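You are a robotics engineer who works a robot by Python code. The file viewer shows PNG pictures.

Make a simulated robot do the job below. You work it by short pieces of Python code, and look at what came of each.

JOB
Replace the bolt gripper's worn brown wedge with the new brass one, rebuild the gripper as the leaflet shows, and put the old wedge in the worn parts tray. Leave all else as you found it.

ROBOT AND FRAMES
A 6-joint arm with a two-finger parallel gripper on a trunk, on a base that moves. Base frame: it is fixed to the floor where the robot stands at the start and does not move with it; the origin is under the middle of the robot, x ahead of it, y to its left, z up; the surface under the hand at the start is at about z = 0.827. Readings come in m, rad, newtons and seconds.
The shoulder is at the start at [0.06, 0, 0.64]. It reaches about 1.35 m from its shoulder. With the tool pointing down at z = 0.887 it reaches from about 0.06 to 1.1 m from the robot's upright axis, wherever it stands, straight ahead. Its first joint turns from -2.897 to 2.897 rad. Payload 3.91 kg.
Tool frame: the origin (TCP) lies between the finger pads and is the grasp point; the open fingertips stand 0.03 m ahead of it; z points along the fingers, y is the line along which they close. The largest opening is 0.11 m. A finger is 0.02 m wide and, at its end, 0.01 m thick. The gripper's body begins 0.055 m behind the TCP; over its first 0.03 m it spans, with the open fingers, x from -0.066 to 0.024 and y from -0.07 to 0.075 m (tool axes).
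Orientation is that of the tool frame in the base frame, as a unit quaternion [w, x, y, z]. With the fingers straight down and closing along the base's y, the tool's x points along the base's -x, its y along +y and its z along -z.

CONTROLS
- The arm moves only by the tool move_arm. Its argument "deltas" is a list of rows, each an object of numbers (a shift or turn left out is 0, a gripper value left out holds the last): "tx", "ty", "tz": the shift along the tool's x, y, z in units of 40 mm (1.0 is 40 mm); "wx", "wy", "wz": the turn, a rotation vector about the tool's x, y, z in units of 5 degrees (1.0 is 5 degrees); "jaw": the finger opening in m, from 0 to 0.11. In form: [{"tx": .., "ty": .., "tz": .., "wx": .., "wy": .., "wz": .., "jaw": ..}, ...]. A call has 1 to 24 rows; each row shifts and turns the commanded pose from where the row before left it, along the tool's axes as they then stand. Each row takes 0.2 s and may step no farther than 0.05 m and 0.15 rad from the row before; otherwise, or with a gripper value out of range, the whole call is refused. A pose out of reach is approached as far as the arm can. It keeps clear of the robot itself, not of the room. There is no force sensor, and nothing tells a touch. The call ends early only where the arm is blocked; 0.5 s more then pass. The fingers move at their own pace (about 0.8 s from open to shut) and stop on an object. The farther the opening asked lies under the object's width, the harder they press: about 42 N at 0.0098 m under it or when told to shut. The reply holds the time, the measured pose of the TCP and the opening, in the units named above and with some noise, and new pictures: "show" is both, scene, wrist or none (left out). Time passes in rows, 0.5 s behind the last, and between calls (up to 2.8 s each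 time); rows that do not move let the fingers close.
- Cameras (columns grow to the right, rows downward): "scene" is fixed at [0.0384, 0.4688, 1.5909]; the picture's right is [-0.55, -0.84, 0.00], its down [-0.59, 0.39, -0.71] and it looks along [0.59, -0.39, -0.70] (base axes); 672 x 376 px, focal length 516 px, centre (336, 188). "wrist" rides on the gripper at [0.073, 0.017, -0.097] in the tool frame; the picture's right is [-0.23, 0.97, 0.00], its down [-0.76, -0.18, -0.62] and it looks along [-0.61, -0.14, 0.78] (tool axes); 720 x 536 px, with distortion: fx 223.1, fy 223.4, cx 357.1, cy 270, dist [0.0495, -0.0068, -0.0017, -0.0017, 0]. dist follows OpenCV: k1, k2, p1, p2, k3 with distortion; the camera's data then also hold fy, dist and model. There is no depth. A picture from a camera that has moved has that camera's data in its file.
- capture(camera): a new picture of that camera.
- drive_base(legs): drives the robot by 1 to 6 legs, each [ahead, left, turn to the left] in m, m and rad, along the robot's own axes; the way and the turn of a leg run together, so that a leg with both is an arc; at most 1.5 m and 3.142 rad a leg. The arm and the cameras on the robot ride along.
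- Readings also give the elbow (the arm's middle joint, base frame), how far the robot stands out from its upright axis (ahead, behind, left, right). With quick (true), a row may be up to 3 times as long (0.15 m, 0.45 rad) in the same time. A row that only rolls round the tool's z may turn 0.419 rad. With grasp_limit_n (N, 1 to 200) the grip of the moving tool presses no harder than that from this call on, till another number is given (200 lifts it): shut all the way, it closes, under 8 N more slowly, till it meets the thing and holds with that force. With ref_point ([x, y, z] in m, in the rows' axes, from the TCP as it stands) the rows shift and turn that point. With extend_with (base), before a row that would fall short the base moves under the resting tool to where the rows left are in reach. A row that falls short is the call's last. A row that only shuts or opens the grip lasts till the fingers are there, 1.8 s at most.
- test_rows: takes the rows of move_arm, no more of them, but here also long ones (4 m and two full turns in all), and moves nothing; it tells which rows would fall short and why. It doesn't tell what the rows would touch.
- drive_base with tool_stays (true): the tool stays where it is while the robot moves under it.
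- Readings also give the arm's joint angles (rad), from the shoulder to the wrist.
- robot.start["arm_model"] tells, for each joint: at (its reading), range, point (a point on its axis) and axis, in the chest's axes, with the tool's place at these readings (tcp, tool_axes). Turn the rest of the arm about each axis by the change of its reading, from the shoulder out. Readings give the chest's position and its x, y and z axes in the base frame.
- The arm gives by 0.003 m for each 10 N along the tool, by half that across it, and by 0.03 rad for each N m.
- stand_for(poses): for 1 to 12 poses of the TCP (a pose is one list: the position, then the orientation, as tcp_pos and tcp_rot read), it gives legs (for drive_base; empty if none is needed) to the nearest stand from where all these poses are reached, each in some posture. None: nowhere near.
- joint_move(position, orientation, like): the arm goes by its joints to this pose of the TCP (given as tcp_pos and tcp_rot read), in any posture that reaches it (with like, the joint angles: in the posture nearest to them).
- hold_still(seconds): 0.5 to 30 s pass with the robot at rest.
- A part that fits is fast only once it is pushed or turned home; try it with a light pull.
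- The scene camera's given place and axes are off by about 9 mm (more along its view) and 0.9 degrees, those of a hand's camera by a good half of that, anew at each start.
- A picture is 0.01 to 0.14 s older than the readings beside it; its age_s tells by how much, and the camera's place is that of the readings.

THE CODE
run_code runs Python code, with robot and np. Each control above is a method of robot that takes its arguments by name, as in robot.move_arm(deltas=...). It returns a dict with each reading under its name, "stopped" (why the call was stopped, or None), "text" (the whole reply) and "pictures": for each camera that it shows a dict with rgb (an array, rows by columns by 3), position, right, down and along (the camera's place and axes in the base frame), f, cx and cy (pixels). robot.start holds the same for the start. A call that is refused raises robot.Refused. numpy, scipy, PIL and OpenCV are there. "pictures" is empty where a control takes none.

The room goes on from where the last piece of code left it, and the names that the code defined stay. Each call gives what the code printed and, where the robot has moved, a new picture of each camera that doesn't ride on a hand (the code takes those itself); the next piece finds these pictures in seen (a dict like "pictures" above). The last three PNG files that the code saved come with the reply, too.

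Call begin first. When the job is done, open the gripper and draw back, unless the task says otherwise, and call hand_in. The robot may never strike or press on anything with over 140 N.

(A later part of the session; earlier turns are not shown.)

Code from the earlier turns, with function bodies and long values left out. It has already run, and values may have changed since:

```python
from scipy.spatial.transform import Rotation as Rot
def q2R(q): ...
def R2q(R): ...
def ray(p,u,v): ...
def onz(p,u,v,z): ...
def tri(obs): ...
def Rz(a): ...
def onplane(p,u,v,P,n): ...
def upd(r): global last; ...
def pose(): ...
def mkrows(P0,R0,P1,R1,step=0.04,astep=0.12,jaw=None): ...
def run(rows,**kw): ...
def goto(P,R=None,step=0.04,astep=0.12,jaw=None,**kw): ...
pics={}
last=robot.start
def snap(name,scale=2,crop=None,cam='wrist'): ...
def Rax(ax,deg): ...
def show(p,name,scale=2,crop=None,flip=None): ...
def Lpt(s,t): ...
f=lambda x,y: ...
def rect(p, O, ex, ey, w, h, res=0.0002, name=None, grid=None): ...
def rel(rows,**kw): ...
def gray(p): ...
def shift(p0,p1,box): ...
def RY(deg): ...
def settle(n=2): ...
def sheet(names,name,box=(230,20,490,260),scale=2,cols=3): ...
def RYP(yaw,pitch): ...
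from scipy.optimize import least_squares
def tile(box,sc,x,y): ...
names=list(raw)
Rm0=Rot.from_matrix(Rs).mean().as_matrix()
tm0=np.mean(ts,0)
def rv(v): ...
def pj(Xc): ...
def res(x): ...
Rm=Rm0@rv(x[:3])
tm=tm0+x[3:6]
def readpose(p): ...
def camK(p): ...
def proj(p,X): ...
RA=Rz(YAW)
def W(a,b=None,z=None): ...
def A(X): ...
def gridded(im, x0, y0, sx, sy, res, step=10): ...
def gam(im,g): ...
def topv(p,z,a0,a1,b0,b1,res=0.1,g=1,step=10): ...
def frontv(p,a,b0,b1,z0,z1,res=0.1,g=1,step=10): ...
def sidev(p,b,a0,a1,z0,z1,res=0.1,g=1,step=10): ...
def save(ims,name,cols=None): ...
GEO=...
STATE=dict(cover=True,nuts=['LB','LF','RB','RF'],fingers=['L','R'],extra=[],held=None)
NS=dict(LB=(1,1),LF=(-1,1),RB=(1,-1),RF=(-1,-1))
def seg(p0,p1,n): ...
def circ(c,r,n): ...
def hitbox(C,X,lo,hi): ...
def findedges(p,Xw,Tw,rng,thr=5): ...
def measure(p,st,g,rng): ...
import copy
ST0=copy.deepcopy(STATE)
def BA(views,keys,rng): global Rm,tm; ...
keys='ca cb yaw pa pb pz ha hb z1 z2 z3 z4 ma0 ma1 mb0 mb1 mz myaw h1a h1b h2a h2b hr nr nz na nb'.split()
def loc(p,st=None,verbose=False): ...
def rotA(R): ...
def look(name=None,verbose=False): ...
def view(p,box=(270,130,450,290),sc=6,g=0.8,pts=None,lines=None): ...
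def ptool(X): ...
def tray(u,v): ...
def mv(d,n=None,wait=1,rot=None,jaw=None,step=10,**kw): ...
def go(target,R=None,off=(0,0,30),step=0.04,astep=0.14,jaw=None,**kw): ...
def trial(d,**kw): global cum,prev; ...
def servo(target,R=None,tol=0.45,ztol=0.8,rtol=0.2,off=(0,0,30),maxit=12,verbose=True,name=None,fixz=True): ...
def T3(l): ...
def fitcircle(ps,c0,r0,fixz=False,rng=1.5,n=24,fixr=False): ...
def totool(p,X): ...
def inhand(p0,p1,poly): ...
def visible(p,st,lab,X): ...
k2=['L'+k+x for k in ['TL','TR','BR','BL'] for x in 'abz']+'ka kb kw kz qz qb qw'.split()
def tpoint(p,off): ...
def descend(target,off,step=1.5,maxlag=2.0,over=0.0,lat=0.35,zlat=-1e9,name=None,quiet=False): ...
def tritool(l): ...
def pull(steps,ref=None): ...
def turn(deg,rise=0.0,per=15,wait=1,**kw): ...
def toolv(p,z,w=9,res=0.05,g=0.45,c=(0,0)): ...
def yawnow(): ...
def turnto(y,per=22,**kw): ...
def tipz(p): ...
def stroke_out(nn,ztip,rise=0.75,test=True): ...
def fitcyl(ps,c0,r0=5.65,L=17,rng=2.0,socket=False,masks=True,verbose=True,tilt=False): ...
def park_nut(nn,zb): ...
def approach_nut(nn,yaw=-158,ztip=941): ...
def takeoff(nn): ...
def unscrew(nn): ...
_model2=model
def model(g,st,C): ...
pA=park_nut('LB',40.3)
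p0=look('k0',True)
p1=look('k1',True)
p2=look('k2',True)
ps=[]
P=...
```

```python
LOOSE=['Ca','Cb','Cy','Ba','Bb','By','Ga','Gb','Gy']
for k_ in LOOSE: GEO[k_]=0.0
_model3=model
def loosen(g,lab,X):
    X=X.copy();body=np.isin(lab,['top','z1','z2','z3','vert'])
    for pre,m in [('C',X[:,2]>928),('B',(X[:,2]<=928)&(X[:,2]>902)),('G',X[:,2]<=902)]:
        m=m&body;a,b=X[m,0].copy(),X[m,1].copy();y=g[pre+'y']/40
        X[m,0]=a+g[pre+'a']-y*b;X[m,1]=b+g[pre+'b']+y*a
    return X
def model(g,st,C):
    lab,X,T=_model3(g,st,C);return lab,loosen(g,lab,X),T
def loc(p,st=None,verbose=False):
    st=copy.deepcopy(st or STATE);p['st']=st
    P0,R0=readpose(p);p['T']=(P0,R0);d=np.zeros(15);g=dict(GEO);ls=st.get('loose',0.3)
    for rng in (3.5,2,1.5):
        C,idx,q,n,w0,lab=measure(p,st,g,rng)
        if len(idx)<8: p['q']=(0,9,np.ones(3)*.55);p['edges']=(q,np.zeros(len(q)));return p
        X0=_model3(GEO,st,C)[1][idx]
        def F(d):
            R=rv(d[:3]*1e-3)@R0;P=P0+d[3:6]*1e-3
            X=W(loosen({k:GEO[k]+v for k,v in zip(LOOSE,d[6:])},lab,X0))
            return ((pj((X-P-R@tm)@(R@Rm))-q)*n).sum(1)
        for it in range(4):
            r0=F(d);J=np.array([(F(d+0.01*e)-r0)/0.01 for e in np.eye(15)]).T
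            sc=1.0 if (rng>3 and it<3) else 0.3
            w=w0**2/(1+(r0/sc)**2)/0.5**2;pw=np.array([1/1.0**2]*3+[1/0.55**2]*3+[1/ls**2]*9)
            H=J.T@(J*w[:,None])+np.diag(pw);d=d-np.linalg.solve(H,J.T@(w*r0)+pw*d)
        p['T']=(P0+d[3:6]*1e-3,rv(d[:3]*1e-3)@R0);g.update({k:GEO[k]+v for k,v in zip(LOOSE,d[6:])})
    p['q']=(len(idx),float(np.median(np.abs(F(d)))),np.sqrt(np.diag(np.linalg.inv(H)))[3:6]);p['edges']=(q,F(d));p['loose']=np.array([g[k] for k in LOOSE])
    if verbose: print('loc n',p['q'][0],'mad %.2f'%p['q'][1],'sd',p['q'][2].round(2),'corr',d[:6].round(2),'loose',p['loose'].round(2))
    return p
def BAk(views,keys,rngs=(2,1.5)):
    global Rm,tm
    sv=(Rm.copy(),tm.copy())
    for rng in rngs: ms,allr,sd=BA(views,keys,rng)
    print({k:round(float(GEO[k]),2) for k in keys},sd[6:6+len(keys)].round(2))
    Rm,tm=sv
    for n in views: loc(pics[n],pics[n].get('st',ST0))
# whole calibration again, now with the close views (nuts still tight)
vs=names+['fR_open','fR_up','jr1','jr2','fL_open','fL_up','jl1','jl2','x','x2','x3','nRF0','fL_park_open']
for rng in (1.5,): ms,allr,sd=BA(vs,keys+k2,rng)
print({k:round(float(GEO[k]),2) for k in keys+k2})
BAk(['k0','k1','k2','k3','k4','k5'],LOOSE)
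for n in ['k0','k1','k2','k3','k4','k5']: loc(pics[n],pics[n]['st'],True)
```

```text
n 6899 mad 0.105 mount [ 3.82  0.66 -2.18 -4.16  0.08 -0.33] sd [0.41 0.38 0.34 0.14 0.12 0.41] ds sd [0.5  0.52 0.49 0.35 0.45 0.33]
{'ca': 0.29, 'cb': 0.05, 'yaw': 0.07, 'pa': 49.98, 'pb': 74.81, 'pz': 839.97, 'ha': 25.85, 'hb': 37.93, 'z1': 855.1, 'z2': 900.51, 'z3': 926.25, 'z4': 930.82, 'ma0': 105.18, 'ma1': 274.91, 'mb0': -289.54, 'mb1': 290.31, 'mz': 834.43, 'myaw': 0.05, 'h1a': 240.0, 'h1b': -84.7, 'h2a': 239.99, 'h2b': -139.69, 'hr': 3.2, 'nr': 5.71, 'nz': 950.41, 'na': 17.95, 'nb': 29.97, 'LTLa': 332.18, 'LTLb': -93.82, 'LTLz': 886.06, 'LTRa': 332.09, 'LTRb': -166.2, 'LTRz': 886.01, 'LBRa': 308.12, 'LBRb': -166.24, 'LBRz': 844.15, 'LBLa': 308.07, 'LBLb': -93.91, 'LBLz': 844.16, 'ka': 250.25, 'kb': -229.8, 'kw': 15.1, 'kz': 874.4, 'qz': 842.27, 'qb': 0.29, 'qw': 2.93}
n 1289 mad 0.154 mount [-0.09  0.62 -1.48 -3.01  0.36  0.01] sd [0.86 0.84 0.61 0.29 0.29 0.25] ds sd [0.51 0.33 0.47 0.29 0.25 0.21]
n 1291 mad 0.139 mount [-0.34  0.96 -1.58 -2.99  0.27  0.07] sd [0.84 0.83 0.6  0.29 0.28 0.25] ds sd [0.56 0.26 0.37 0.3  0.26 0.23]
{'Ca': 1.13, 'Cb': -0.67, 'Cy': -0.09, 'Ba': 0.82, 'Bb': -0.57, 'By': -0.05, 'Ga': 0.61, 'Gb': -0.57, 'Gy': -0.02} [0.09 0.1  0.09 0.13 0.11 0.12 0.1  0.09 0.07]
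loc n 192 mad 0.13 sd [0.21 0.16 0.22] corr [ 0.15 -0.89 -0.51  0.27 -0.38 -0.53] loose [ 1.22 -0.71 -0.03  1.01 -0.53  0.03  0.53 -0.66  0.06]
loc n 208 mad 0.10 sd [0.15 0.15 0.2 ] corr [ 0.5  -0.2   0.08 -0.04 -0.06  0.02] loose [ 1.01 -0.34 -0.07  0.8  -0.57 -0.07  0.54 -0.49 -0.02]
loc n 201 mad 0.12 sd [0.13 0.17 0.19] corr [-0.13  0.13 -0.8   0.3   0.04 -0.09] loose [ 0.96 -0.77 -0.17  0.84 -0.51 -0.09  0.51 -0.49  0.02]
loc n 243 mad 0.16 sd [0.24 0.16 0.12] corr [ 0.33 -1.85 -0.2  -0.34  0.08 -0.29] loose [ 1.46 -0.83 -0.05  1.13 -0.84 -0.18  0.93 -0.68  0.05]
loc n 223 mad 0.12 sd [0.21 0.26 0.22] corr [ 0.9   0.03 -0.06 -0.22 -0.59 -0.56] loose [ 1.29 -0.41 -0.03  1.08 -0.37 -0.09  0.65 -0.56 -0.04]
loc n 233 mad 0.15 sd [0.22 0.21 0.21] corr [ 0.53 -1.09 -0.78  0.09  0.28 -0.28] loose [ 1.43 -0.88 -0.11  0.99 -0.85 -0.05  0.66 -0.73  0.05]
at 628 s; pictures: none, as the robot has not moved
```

```python
import inspect
def BA(views,keys,rng,fixmount=False):
    global Rm,tm
    ms=[measure(pics[n],pics[n].get('st',ST0),GEO,rng) for n in views];rps=[readpose(pics[n]) for n in views]
    ng=len(keys)
    def rview(i,mx,gx,d):
        g=dict(GEO);g.update(zip(keys,gx));C,idx,q,n,w,lab=ms[i]
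        X=W(model(g,pics[views[i]].get('st',ST0),C)[1][idx]);P,R=rps[i];R=rv(d[:3]*1e-3)@R;P=P+d[3:]*1e-3
        Rc=R@Rm0@rv(mx[:3]*1e-3);c=P+R@(tm0+mx[3:]*1e-3)
        return ((pj((X-c)@Rc)-q)*n).sum(1)
    mx=np.r_[Rot.from_matrix(Rm0.T@Rm).as_rotvec(),tm-tm0]*1e3;gx=np.array([GEO[k] for k in keys],float)
    ds=np.array([np.r_[Rot.from_matrix(pics[n]['T'][1]@rps[i][1].T).as_rotvec(),pics[n]['T'][0]-rps[i][0]]*1e3 for i,n in enumerate(views)])
    N=6+ng+6*len(views)
    for it in range(3):
        H=np.zeros((N,N));b=np.zeros(N);allr=[]
        for i in range(len(views)):
            v=np.r_[mx,gx,ds[i]];F=lambda v:rview(i,v[:6],v[6:6+ng],v[6+ng:]);r0=F(v)
            J=np.array([(F(v+0.01*e)-r0)/0.01 for e in np.eye(len(v))]).T
            w=ms[i][4]**2/(1+(r0/0.3)**2)/0.6**2;ix=np.r_[np.arange(6+ng),6+ng+6*i+np.arange(6)]
            H[np.ix_(ix,ix)]+=J.T@(J*w[:,None]);b[ix]+=J.T@(w*r0);allr.append(r0)
        pw=np.r_[[1e8]*6 if fixmount else [1/100]*3+[1/25]*3,[1/9]*ng,np.tile([1/1.0**2]*3+[1/0.55**2]*3,len(views))];pv=np.r_[mx*(not fixmount),0*gx,ds.ravel()]
        H+=np.diag(pw);b+=pw*pv;dx=-np.linalg.solve(H,b);mx+=dx[:6];gx+=dx[6:6+ng];ds+=dx[6+ng:].reshape(-1,6)
    GEO.update(zip(keys,gx))
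    if not fixmount: Rm=Rm0@rv(mx[:3]*1e-3);tm=tm0+mx[3:]*1e-3
    for i,n in enumerate(views): pics[n]['T']=(rps[i][0]+ds[i,3:]*1e-3,rv(ds[i,:3]*1e-3)@rps[i][1])
    sd=np.sqrt(np.diag(np.linalg.inv(H)));r=np.concatenate(allr)
    print('n',len(r),'mad',np.median(np.abs(r)).round(3),'ds mean',ds.mean(0).round(2),'sd',ds.std(0).round(2))
    return ms,allr,sd
def BAk(views,keys,rngs=(1.5,)):
    for rng in rngs: ms,allr,sd=BA(views,keys,rng,True)
    print({k:round(float(GEO[k]),2) for k in keys},sd[6:6+len(keys)].round(2))
BAk(['k0','k1','k2','k3','k4','k5'],LOOSE)
go([0,0,985],RY(0));turnto(90);run([{'jaw':0.064}]*2)
cc=[GEO['ca']+GEO['Ca'],GEO['cb']+GEO['Cb']];print(cc)
servo([*cc,950],RY(90),tol=1,ztol=1.5)
mv([0,0,-20],step=7)
p=servo([*cc,927.3],RY(90),tol=0.6,ztol=0.35,name='cov_open')
save(view(p,(250,130,470,280),6,0.8),'o1')
```

```text
n 1286 mad 0.175 ds mean [ 0.31 -0.44 -0.25  0.12 -0.11 -0.42] sd [0.39 0.71 0.32 0.33 0.32 0.18]
{'Ca': 1.25, 'Cb': -0.71, 'Cy': -0.07, 'Ba': 1.07, 'Bb': -0.64, 'By': -0.08, 'Ga': 0.73, 'Gb': -0.63, 'Gy': 0.0} [0.09 0.09 0.09 0.11 0.1  0.11 0.09 0.09 0.07]
[np.float64(1.5358089672547344), np.float64(-0.6540436570805914)]
servo 1 ok at [  2.07  -1.22 949.78] err [-0.54  0.57  0.22] yaw,lean [90.17 -0.13 -0.01] n 210 mad 0.10 gap 0.0644
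servo 12 ok at [  1.99  -0.68 927.32] err [-0.45  0.03 -0.02] yaw,lean [90.16 -0.09  0.01] n 247 mad 0.12 gap 0.0644
at 643 s; pictures: scene, o1.png
```

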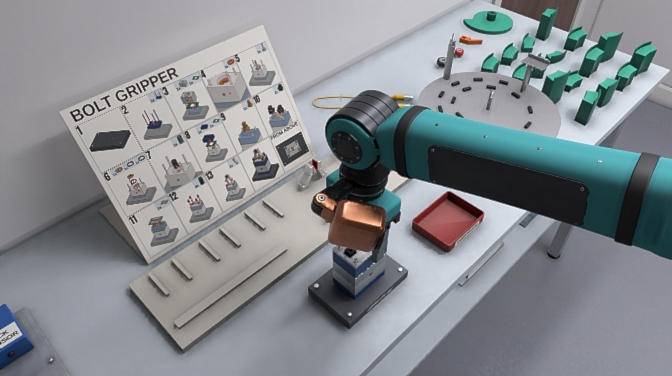

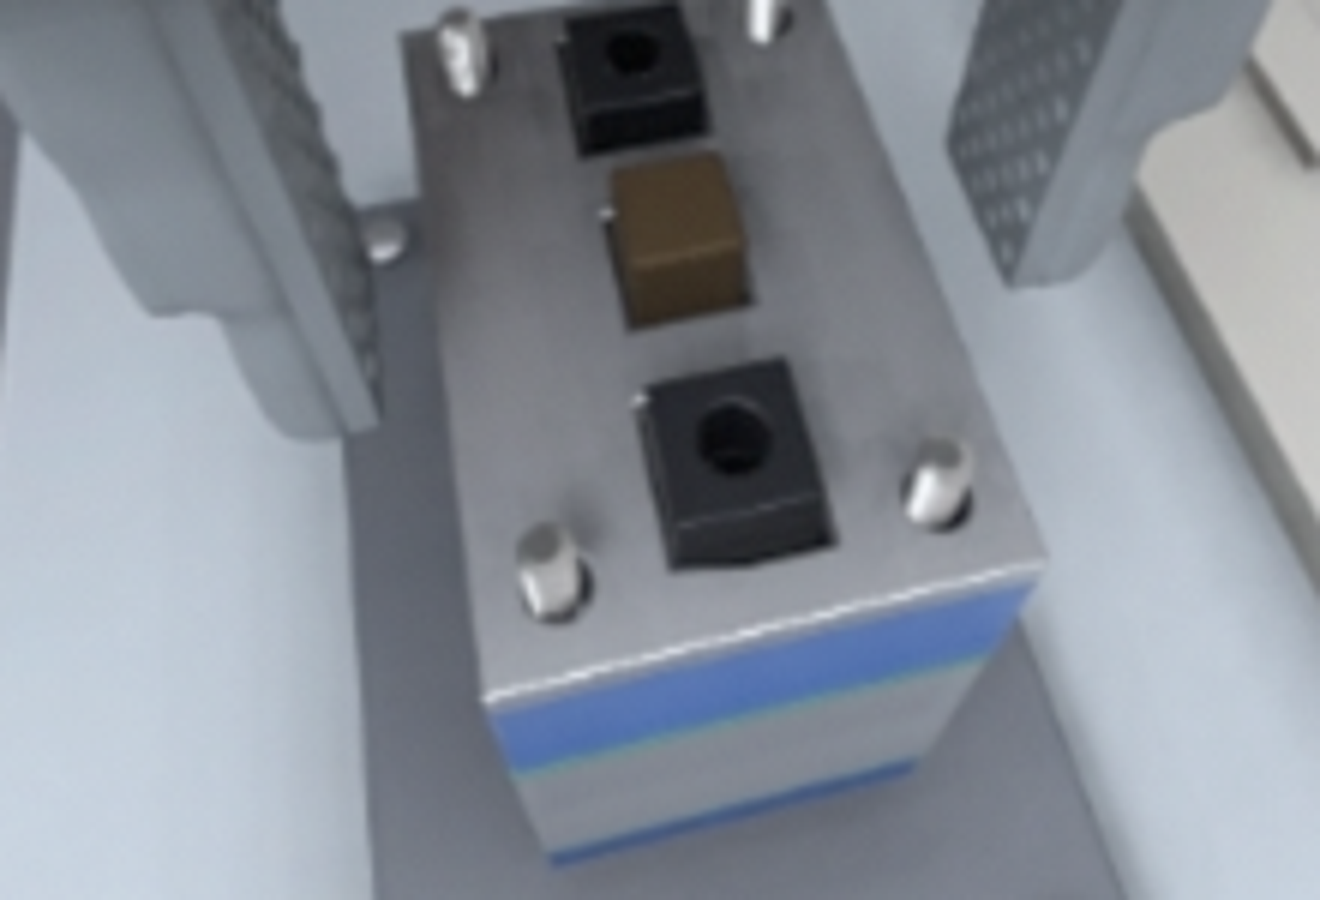

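```python
run([{'jaw':0.056}]*2+[{'jaw':0.04}]*3)
pg=look('cov_grip',True);print(tipz(pg))
STATE['held']=([-41,-29,23],[41,29,34]);STATE['cover']=False
p,lag=pull([1.5,1.5],pg)
save([view(pg,(260,130,460,280),4,0.8),view(p,(260,130,460,280),4,0.8)],'o1')
```

```text
loc n 226 mad 0.11 sd [0.11 0.11 0.17] corr [ 0.64  0.93 -0.08 -0.47  0.03 -0.53] loose [ 1.27 -0.53 -0.01  0.85 -0.54 -0.18  0.51 -0.59  0.  ]
TCP [  1.71  -1.38 957.31] yaw,lean [90.2  -0.2   0.04] gap 0.0518
[  1.6051  -1.3623 927.3119]
1.5: 1.8 (-0.5,-0.1) gap 51.8 | 3: 3.2 (-0.2,-0.4) gap 51.8
at 646 s; pictures: scene, o1.png
```

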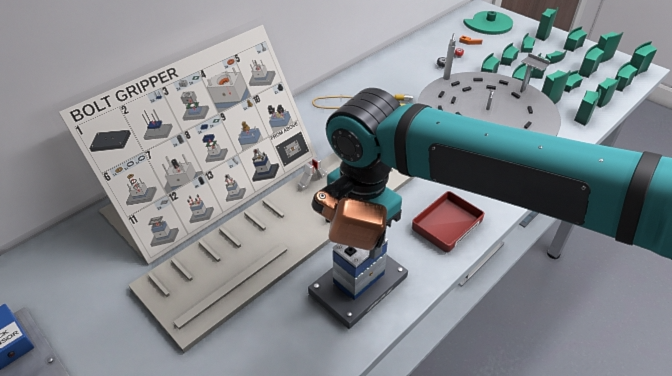

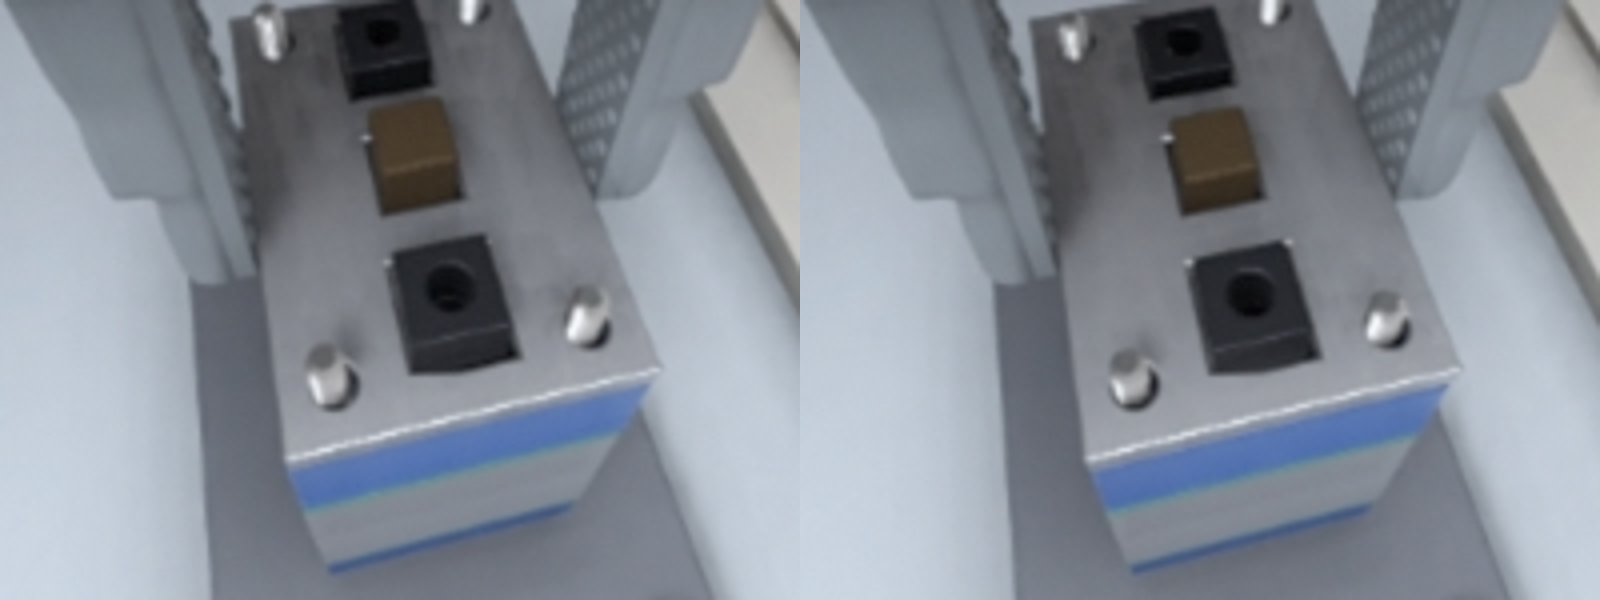

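```python
p,lag=pull([2,2,2]);pa=p;assert lag<2
p,lag=pull([2,3,3,4]);pb=p;assert lag<2
mv([0,0,25],step=8,wait=2);pc=look('cov_up',True)
save([view(q,(260,110,460,280),3,0.8) for q in (pa,pb,pc)],'o1')
```

```text
2: 1.6 (+0.2,+0.7) gap 51.8 | 4: 3.3 (+0.3,+0.2) gap 51.8 | 6: 6.1 (+0.3,+0.4) gap 51.8
2: 1.8 (-0.1,+0.4) gap 51.8 | 5: 4.6 (+0.0,-0.0) gap 51.8 | 8: 7.6 (-0.7,-0.0) gap 51.8 | 12: 12.4 (-1.2,+0.6) gap 51.8
loc n 132 mad 0.08 sd [0.17 0.16 0.25] corr [ 0.45  0.5   0.12 -0.62  0.33 -0.18] loose [ 1.25 -0.71 -0.07  0.93 -0.55 -0.11  0.56 -0.51 -0.06]
TCP [   1.24   -0.68 1004.2 ] yaw,lean [90.15 -0.23  0.01] gap 0.0518
at 653 s; pictures: scene, o1.png
```

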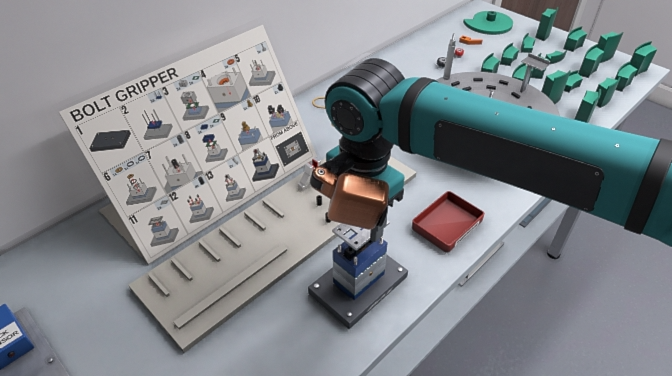

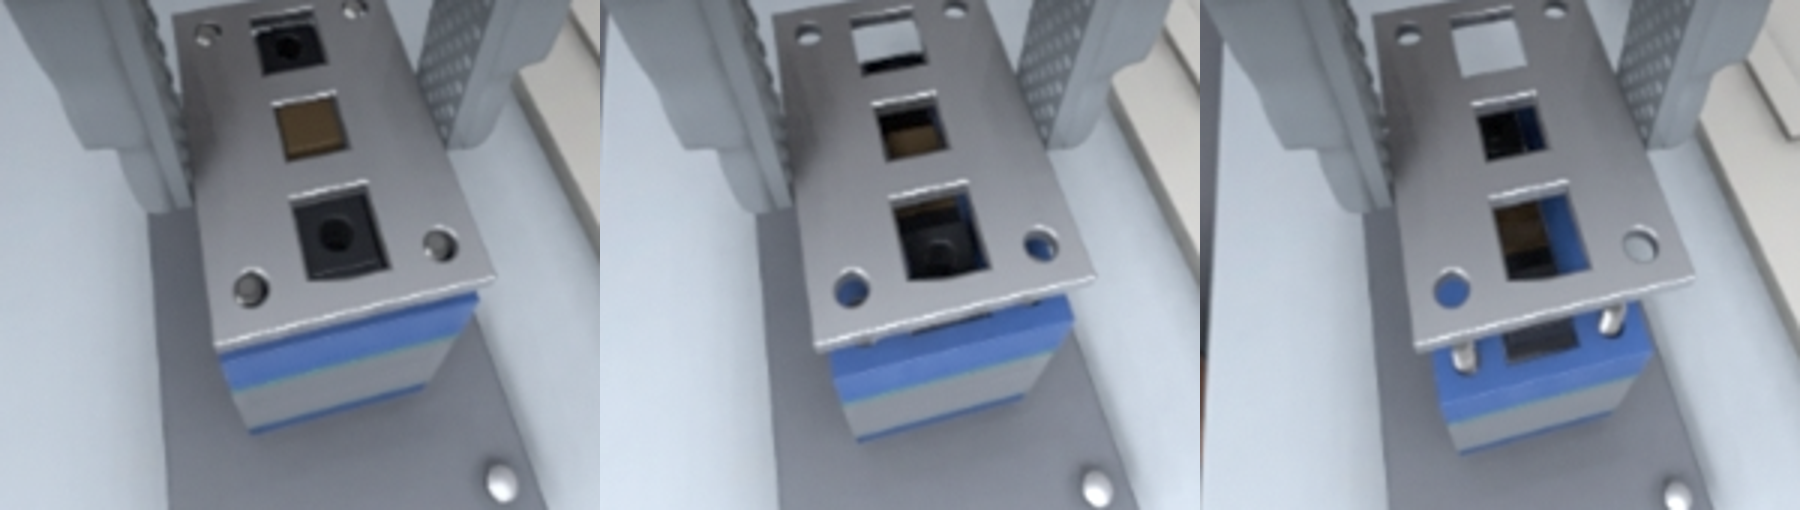

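```python
offC=totool(pg,[1.55,-0.55,926.25]);print(offC)
CP=[235,125.3,842.3]
go([CP[0],CP[1],985],RY(90),off=offC);go([CP[0],CP[1],858],RY(90),off=offC,step=0.03)
p=servo([CP[0],CP[1],849],RY(90),off=offC,tol=1,ztol=1,maxit=5)
p,lag=descend(CP,offC,step=1.2,maxlag=1.3,over=2.0,lat=0)
save(view(p,(200,60,520,290),4,0.8,pts=p['edges'][0]),'o1')
```

```text
[-0.8117  0.0485 31.0626]
servo 1 ok at [235.83 125.54 849.38] err [-0.83 -0.24 -0.38] yaw,lean [89.93  0.13  0.06] n 33 mad 0.10 gap 0.0518
235.4,126.2,848.4(+0.2) | 235.6,126.1,847.5(+0.6) | 235.6,126.7,846.1(+0.3) | 235.9,125.3,845.1(+0.6) | 235.8,126.9,843.7(+0.4) | 236.3,125.7,842.6(+0.4) | 235.9,126.2,842.4(+1.4) | LAG lean [89.9  -0.02 -0.02] n 35 sd [0.11 0.07 0.14]
at 663 s; pictures: scene, o1.png
```

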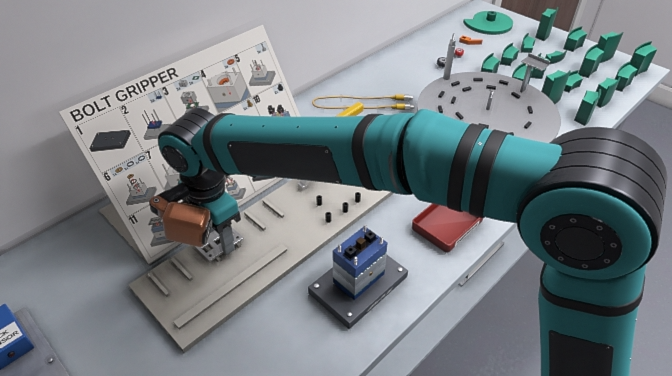

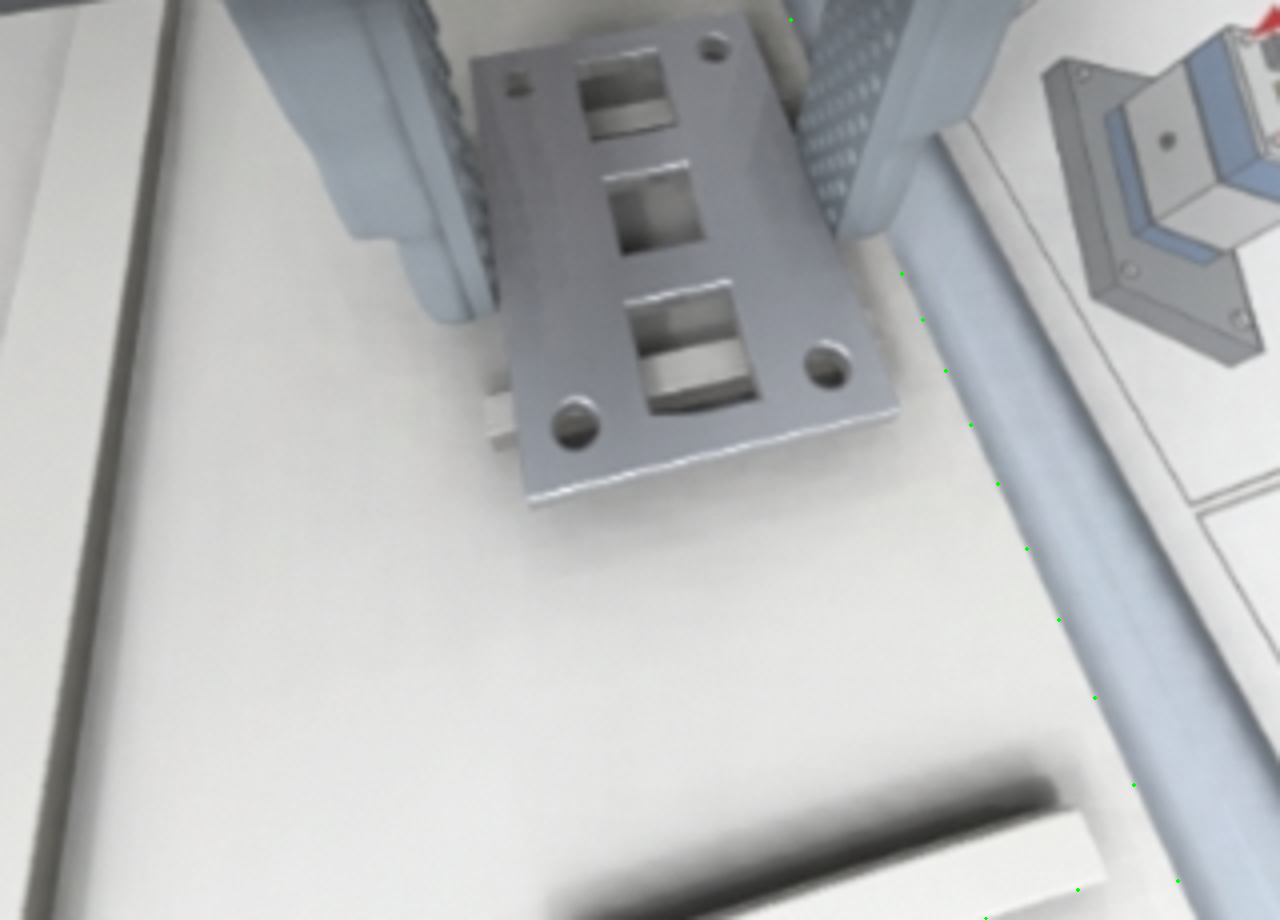

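```python
mv([0,0,0.8],wait=2);pp=look('cov_park_grip',True)
run([{'jaw':0.055}]*2+[{'jaw':0.066}]*2);STATE['held']=None
STATE['extra']['cover']=([206,85,835],[265,167,850])
pq=look('cov_park_open',True)
mv([0,0,30],step=10);pr=look('cov_park_up',True)
mv([0,0,115],step=35)
STATE['extra']['jaws']=([-10,-34,926],[11,34,943])
for nn in NS: STATE['extra']['s'+nn]=([NS[nn][0]*18-3,NS[nn][1]*30-4,926],[NS[nn][0]*18+4,NS[nn][1]*30+4,942])
go([0,0,985],RY(90),jaw=0.08)
ps=[]
for i,(yaw,da) in enumerate([(90,0),(90,50),(0,0),(0,50),(-90,0),(-90,50),(-160,0)]):
    R=RY(yaw);t=-(RA.T@R[:,0])*da;go([t[0],t[1],962],R);settle();ps.append(look(f'o{i}'))
BAk([f'o{i}' for i in range(7)],LOOSE[3:])
save([topv(q,926.25,-32,32,-44,44,0.14,0.55) for q in ps[:6]],'o1',3)
```

```text
loc n 35 mad 0.08 sd [0.12 0.07 0.14] corr [ 0.01 -0.08  0.36  0.26 -0.14 -0.04] loose [ 1.25 -0.71 -0.07  1.07 -0.64 -0.08  0.73 -0.63  0.  ]
TCP [236.44 125.26 873.47] yaw,lean [89.89  0.03 -0.02] gap 0.0518
loc n 37 mad 0.06 sd [0.11 0.07 0.13] corr [-0.08 -0.23  0.17  0.29 -0.27 -0.47] loose [ 1.25 -0.71 -0.07  1.07 -0.64 -0.08  0.73 -0.63  0.  ]
TCP [236.   125.   872.97] yaw,lean [89.99 -0.08 -0.06] gap 0.0654
loc n 47 mad 0.05 sd [0.12 0.1  0.15] corr [-0.12 -0.17  0.08  0.51 -0.17  0.16] loose [ 1.25 -0.71 -0.07  1.07 -0.64 -0.08  0.73 -0.63  0.  ]
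TCP [235.7  125.91 902.66] yaw,lean [90.01 -0.07 -0.11] gap 0.0654
n 1237 mad 0.135 ds mean [ 0.06 -0.04  0.   -0.02 -0.06  0.01] sd [0.4  0.45 0.31 0.42 0.56 0.17]
{'Ba': 0.97, 'Bb': -0.58, 'By': 0.05, 'Ga': 0.6, 'Gb': -0.58, 'Gy': -0.07} [0.06 0.08 0.06 0.11 0.11 0.14]
at 685 s; pictures: scene, o1.png
```

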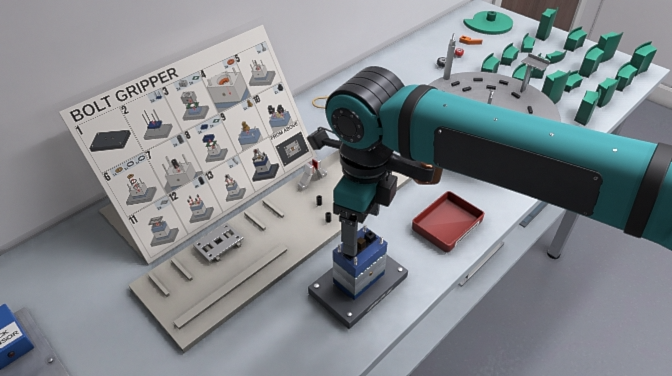

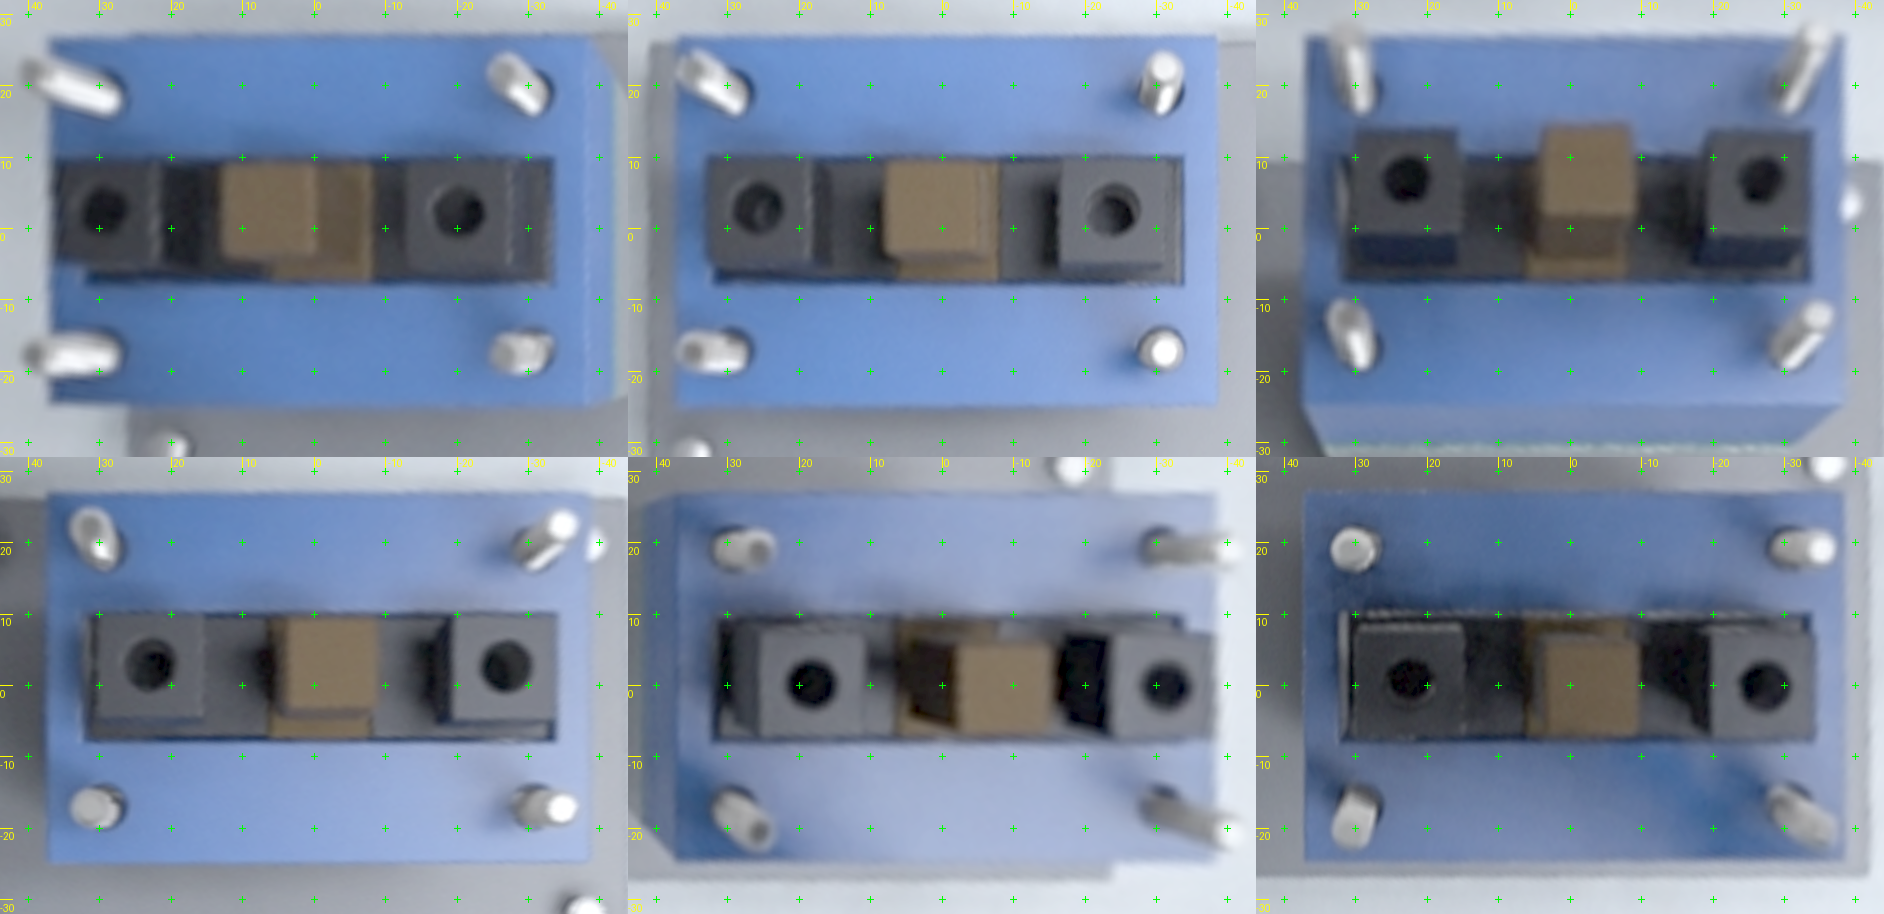

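```python
ps=[pics[f'o{i}'] for i in range(7)]
print('jawR',fitcircle(ps,[1.2,-24.5,937.7],3.1));print('jawL',fitcircle(ps,[1.2,22.8,937.7],3.1))
def fitlines(ps,fn,x0,prior=None,rng=1.5,thr=3,vis=None,iters=3,verbose=True):
    """fn(x,C)-> list of (X,T) edge samples in the table frame"""
    x=np.array(x0,float);Cs=[A(p['T'][0]+p['T'][1]@tm) for p in ps];prior=np.full(len(x),3.) if prior is None else np.array(prior,float)
    def S(x,C):
        E=fn(x,C)
        return (np.vstack([e[0] for e in E]),np.vstack([e[1] for e in E])) if E else (np.zeros((0,3)),np.zeros((0,3)))
    for it in range(iters):
        M=[]
        for p,C in zip(ps,Cs):
            X,T=S(x,C)
            if len(X)==0: M.append(None);continue
            q,nn,ok,b=findedges(p,W(X),T@RA.T,rng if it==0 else min(rng,1.3),thr=thr)
            st=dict(p['st']);st.update(extra=vis or [],nuts=[],fingers=[],held=None)
            ok&=visible(p,st,np.array(['top']*len(X)),X);M.append((q,nn,ok))
        def F(y): return np.concatenate([((proj(p,W(S(y,C)[0]))-m[0])*m[1]).sum(1)[m[2]] for p,C,m in zip(ps,Cs,M) if m]+[(y-x0)/prior*0.3])
        s=least_squares(F,x,loss='cauchy',f_scale=0.25,x_scale=1.0,diff_step=1e-7);x=s.x
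    if verbose: print(x.round(2),'n',len(s.fun)-len(x),'mad %.2f'%np.median(np.abs(s.fun)))
    return x
def rectE(ca,cb,yaw,ha,hb,z,C=None,c0=None,n=8,m=1.0,which='back'):
    R=Rz(np.radians(yaw));E=[]
    for nx,ny in [(-1,0),(1,0),(0,-1),(0,1)]:
        mid=np.array([nx*ha,ny*hb,0]);t=np.array([abs(ny)*(ha-m),abs(nx)*(hb-m),0])
        if C is not None:
            nn=Rz(np.radians(c0[2]))@[nx,ny,0];F=((C[:2]-np.array(c0[:2]))@nn[:2]-abs(nx)*c0[3]-abs(ny)*c0[4])
            if (which=='back' and F>0) or (which=='front' and F<0): continue
        X,T=seg(mid-t,mid+t,n);E.append((X@R.T+[ca,cb,z],T@R.T))
    return E
c0=[1.3,-0.7,0,8.8,33.2]
slot=fitlines(ps,lambda x,C:rectE(*x,926.25,C,c0,n=20,which='front'),c0)
c1=[1.3,-0.7,0,6,6,942]
stem=fitlines(ps,lambda x,C:rectE(*x,C,c1),c1)
for b in(-24.3,22.8):
    c2=[1.3,b,0,7,6.8,937.7];fitlines(ps,lambda x,C:rectE(*x,C,c2),c2)
def studfit(ps,c=(1.0,-0.5)):
    out={}
    for nn in NS:
        c0=np.array([NS[nn][0]*18+c[0],NS[nn][1]*30+c[1],2.5])
        def fn(x,C):
            d=C[:2]-c0[:2]
            if np.linalg.norm(d)/(C[2]-935)<0.33: return []
            d=d/np.linalg.norm(d);pp=np.array([-d[1],d[0],0])
            return [seg([x[0],x[1],932]+s_*pp*x[2],[x[0],x[1],938]+s_*pp*x[2],6) for s_ in(-1,1)]
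        print(nn,end=' ');out[nn]=fitlines(ps,fn,c0,[3,3,0.3],thr=6)
    return out
STUD=studfit(ps)
```

```text
jawR (array([  1.08, -23.72, 938.48,   3.3 ]), np.float64(0.14))
jawL (array([  1.3 ,  22.3 , 938.4 ,   3.28]), np.float64(0.17))
[ 1.15 -0.6  -0.05  9.09 33.1 ] n 166 mad 0.13
[  1.55  -0.73  -0.47   6.1    5.84 942.32] n 95 mad 0.10
[  1.03 -23.75   0.05   7.5    7.07 937.4 ] n 112 mad 0.16
[  1.45  22.65  -0.18   6.86   6.82 938.33] n 92 mad 0.15
LB [18.96 29.87  2.37] n 42 mad 0.19
LF [-17.41  29.89   2.51] n 59 mad 0.08
RB [ 18.7  -30.     2.46] n 43 mad 0.19
RF [-17.22 -29.98   2.52] n 46 mad 0.17
at 685 s; pictures: none, as the robot has not moved
```

```python
go([1.1,-15.8,965],RY(-160),jaw=0.02);turnto(90)
servo([1.1,-15.8,948],RY(90),tol=0.6,ztol=1.5,maxit=6)
p,lag=descend([1.1,-15.8,928.2],(0,0,30),step=4,maxlag=2.2,lat=0.4)
p=servo([1.1,-15.8,928.2],RY(90),tol=0.45,ztol=0.6,name='jR_open')
run([{'jaw':0.0}]*3);pg=look('jR_grip',True);print(tipz(pg))
save([view(q,(300,150,420,270),7,0.6) for q in (p,pg)],'o1')
```

```text
servo 1 ok at [  0.67 -16.11 947.27] err [0.43 0.31 0.73] yaw,lean [89.74  0.06 -0.07] n 169 mad 0.08 gap 0.0203
0.9,-16.9,944.3(+1.0) | 1.2,-15.9,940.7(+1.4) | 1.4,-15.3,936.6(+1.3) | 1.2,-15.9,932.4(+1.2) | 1.5,-14.9,929.0(+0.8) lean [89.77  0.06 -0.1 ] n 167 sd [0.11 0.2  0.19]
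servo 5 ok at [  1.5  -15.72 928.27] err [-0.4  -0.08 -0.07] yaw,lean [89.81 -0.11 -0.08] n 166 mad 0.10 gap 0.0203
loc n 172 mad 0.09 sd [0.11 0.2  0.18] corr [ 0.16  0.92  0.81  0.09  0.55 -0.26] loose [ 1.25 -0.71 -0.07  0.79 -0.57 -0.07  0.46 -0.59 -0.06]
TCP [  1.11 -15.72 958.96] yaw,lean [89.79 -0.13 -0.02] gap 0.0132
[  1.0459 -15.7276 928.9589]
at 699 s; pictures: scene, o1.png
```

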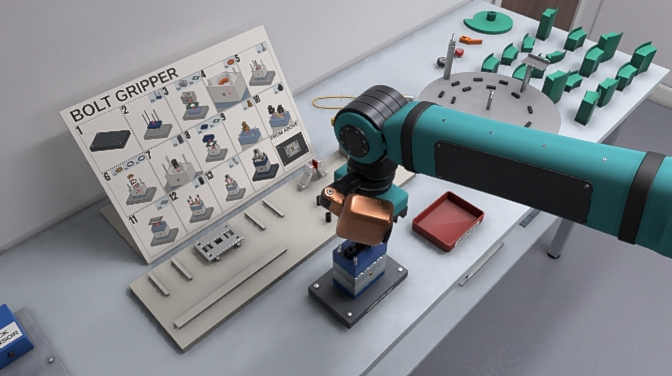

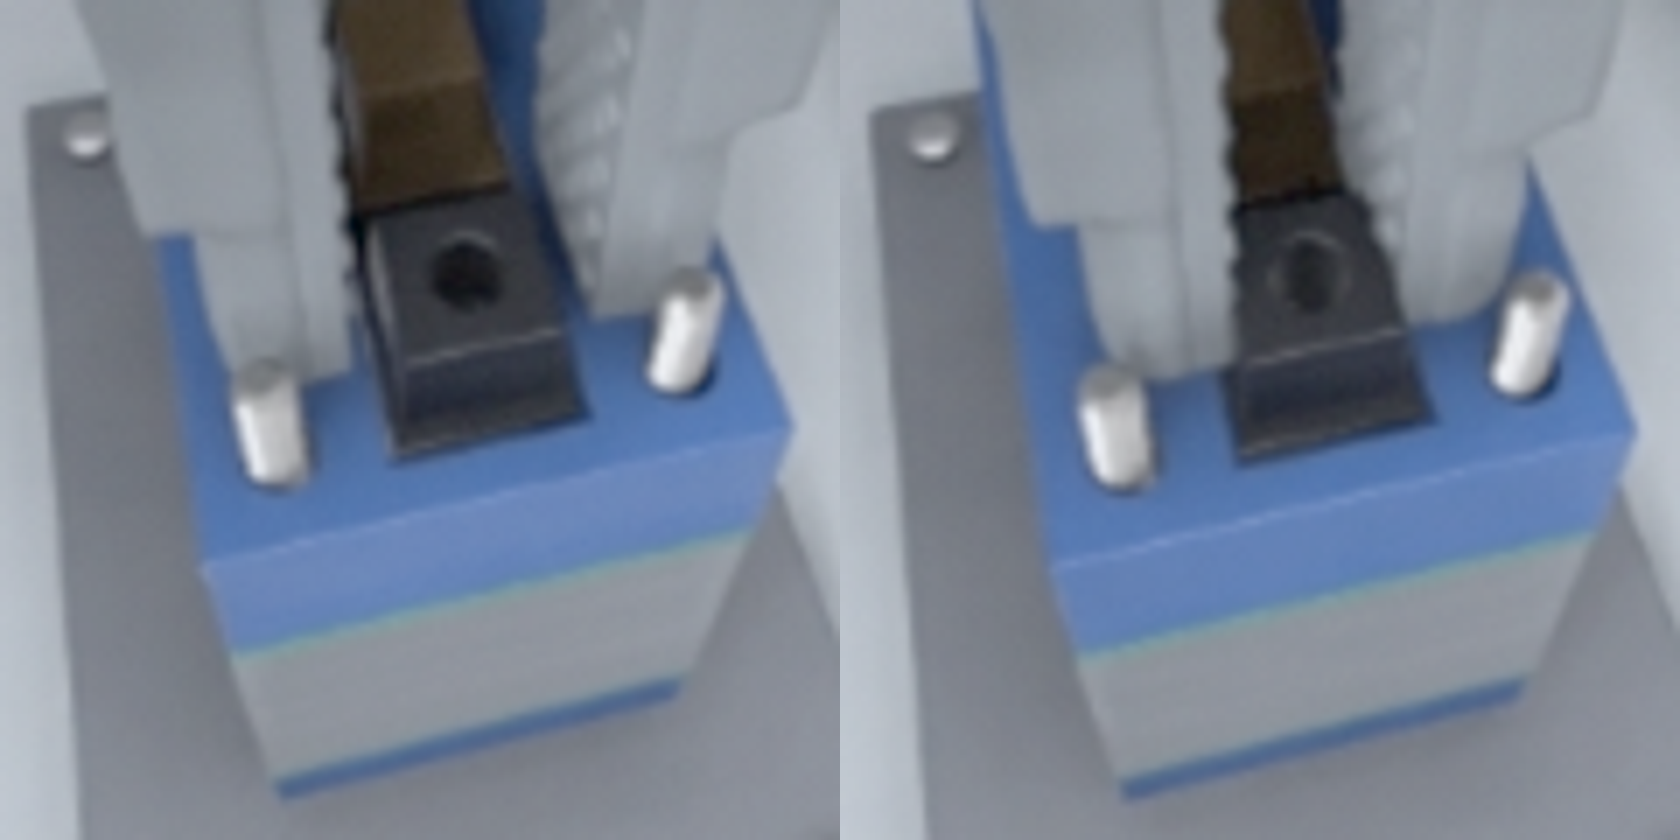

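```python
def ascend(xy,dz,step=2.5,maxlag=2.5,lat=0.4,off=(0,0,30)):
    p=look();X=tpoint(p,off);zc=X[2];z1=zc+dz;log=[];out=[]
    while zc<z1-0.05:
        d=min(step,z1-zc);e=(np.array(xy)-X[:2])*lat
        mv([e[0],e[1],d],wait=2);zc+=d;p=look();X=tpoint(p,off);lag=zc-X[2];out.append(p)
        log.append(f'{X[0]:.1f},{X[1]:.1f},{X[2]:.1f}({lag:+.1f})')
        if lag>maxlag: log.append('LAG');break
    print(' | '.join(log),'gap',p['gap']);return out,lag
STATE['held']=([-12,-11,18],[19,11,52])
out,lag=ascend([1.1,-15.9],20)
save([view(out[i],(300,150,420,270),5,0.6) for i in (1,len(out)//2,-1)],'o1')
```

```text
0.8,-15.6,930.7(+0.8) | 1.0,-15.7,933.3(+0.7) | 0.8,-16.8,935.4(+1.1) | 1.1,-15.8,937.4(+1.6) | 0.7,-15.9,940.4(+1.1) | 1.1,-16.5,943.3(+0.7) | 1.3,-15.5,946.2(+0.2) | 1.2,-16.4,948.6(+0.3) gap 0.0132
at 704 s; pictures: scene, o1.png
```

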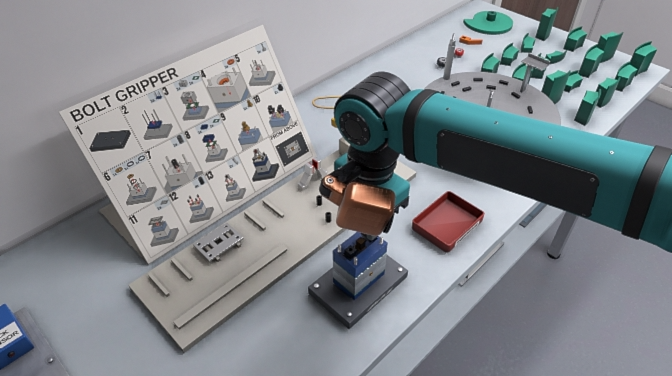

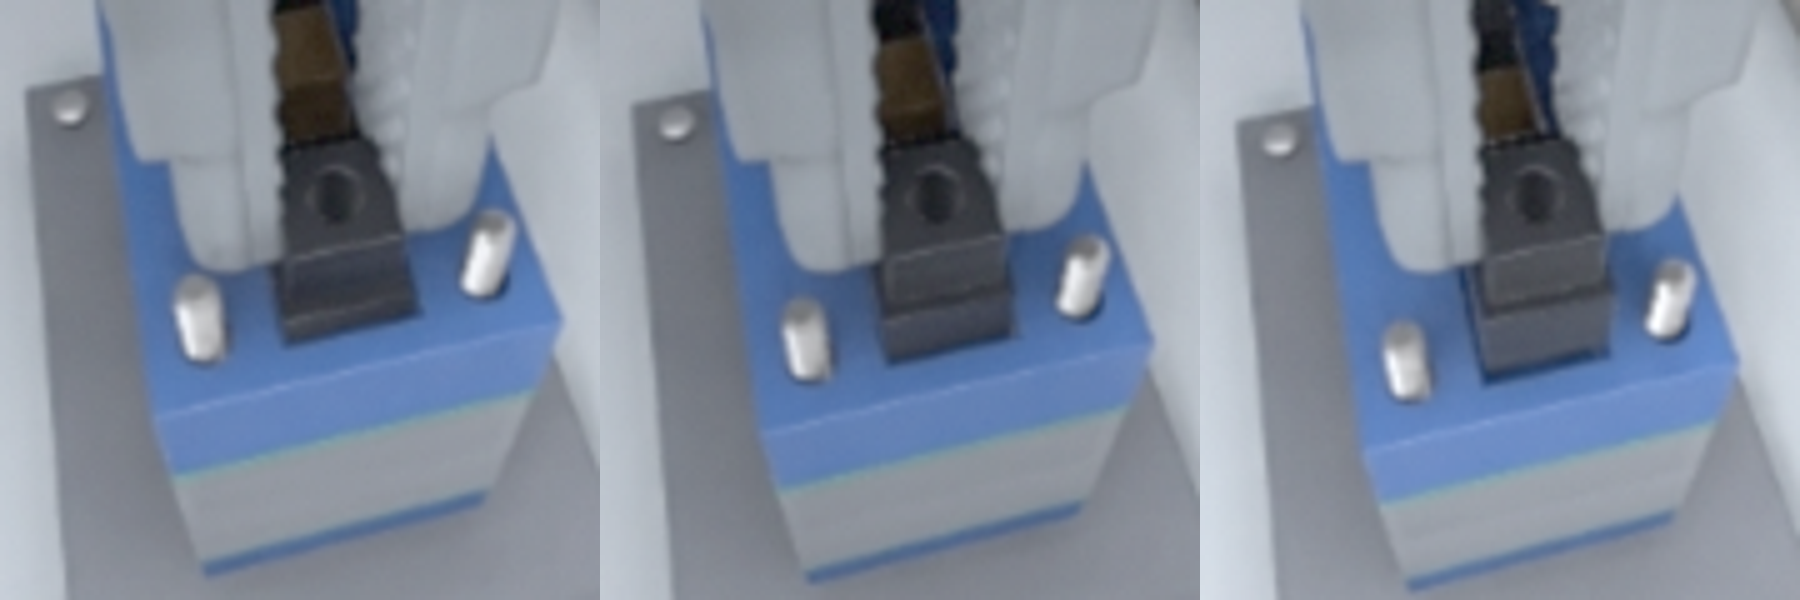

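```python
mv([0,-1,30],step=8,wait=2);pu=look('jR_up',True)
def park(name,xy,yaw,zb,openg,box,safe=990):
    off=(0,0,zb);P=tipz(look())
    go([P[0],P[1],max(P[2],safe)]);go([*xy,safe],RY(yaw));go([*xy,855],RY(yaw),off=off,step=0.03)
    servo([*xy,843],RY(yaw),off=off,tol=1.5,ztol=1.0,maxit=4)
    p,lag=descend([*xy,834.5],off,step=1.4,maxlag=1.5,over=3.0,lat=0)
    if lag>0.8: mv([0,0,lag-0.6],wait=1)
    g0=last['finger_gap'];pg=look(name+'_park_grip',True)
    run([{'jaw':g0+0.004}]*2+[{'jaw':openg}]*2);STATE['held']=None
    STATE['extra'][name]=box;po=look(name+'_park_open')
    mv([0,0,25],step=8,wait=2);return pg,look(name+'_park_up')
pg_,pu_=park('jR',[170,5],90,49,0.024,([158,-16,835],[182,18,866]))
save([view(q,(300,130,420,270),5,0.6) for q in (pu,pg_,pu_)],'o1')
```

```text
loc n 178 mad 0.09 sd [0.17 0.23 0.24] corr [ 0.35  0.52  0.63 -0.4   0.08 -0.28] loose [ 1.25 -0.71 -0.07  0.65 -0.58 -0.13  0.46 -0.48 -0.13]
TCP [   2.06  -15.41 1008.44] yaw,lean [89.73 -0.07 -0.06] gap 0.0132
servo 1 ok at [169.86   6.09 842.36] err [ 0.14 -1.09  0.64] yaw,lean [89.71  0.02 -0.2 ] n 88 mad 0.13 gap 0.0132
168.7,5.6,841.2(+0.2) | 168.2,6.2,839.4(-0.2) | 167.9,6.6,837.0(-1.2) | 167.9,6.7,835.0(-1.7) | 168.2,6.4,834.5(-0.8) | 167.3,5.9,833.0(-1.0) | 167.3,5.8,833.0(+0.4) | 167.4,5.8,832.9(+1.4) lean [89.72  0.01 -0.2 ] n 74 sd [0.1  0.14 0.11]
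loc n 74 mad 0.09 sd [0.1  0.14 0.11] corr [ 0.16 -0.73  0.19 -1.02 -0.07 -0.86] loose [ 1.25 -0.71 -0.07  0.97 -0.58  0.05  0.17 -0.46 -0.15]
TCP [167.32   5.96 881.89] yaw,lean [89.71  0.07 -0.28] gap 0.0132
at 719 s; pictures: scene, o1.png
```

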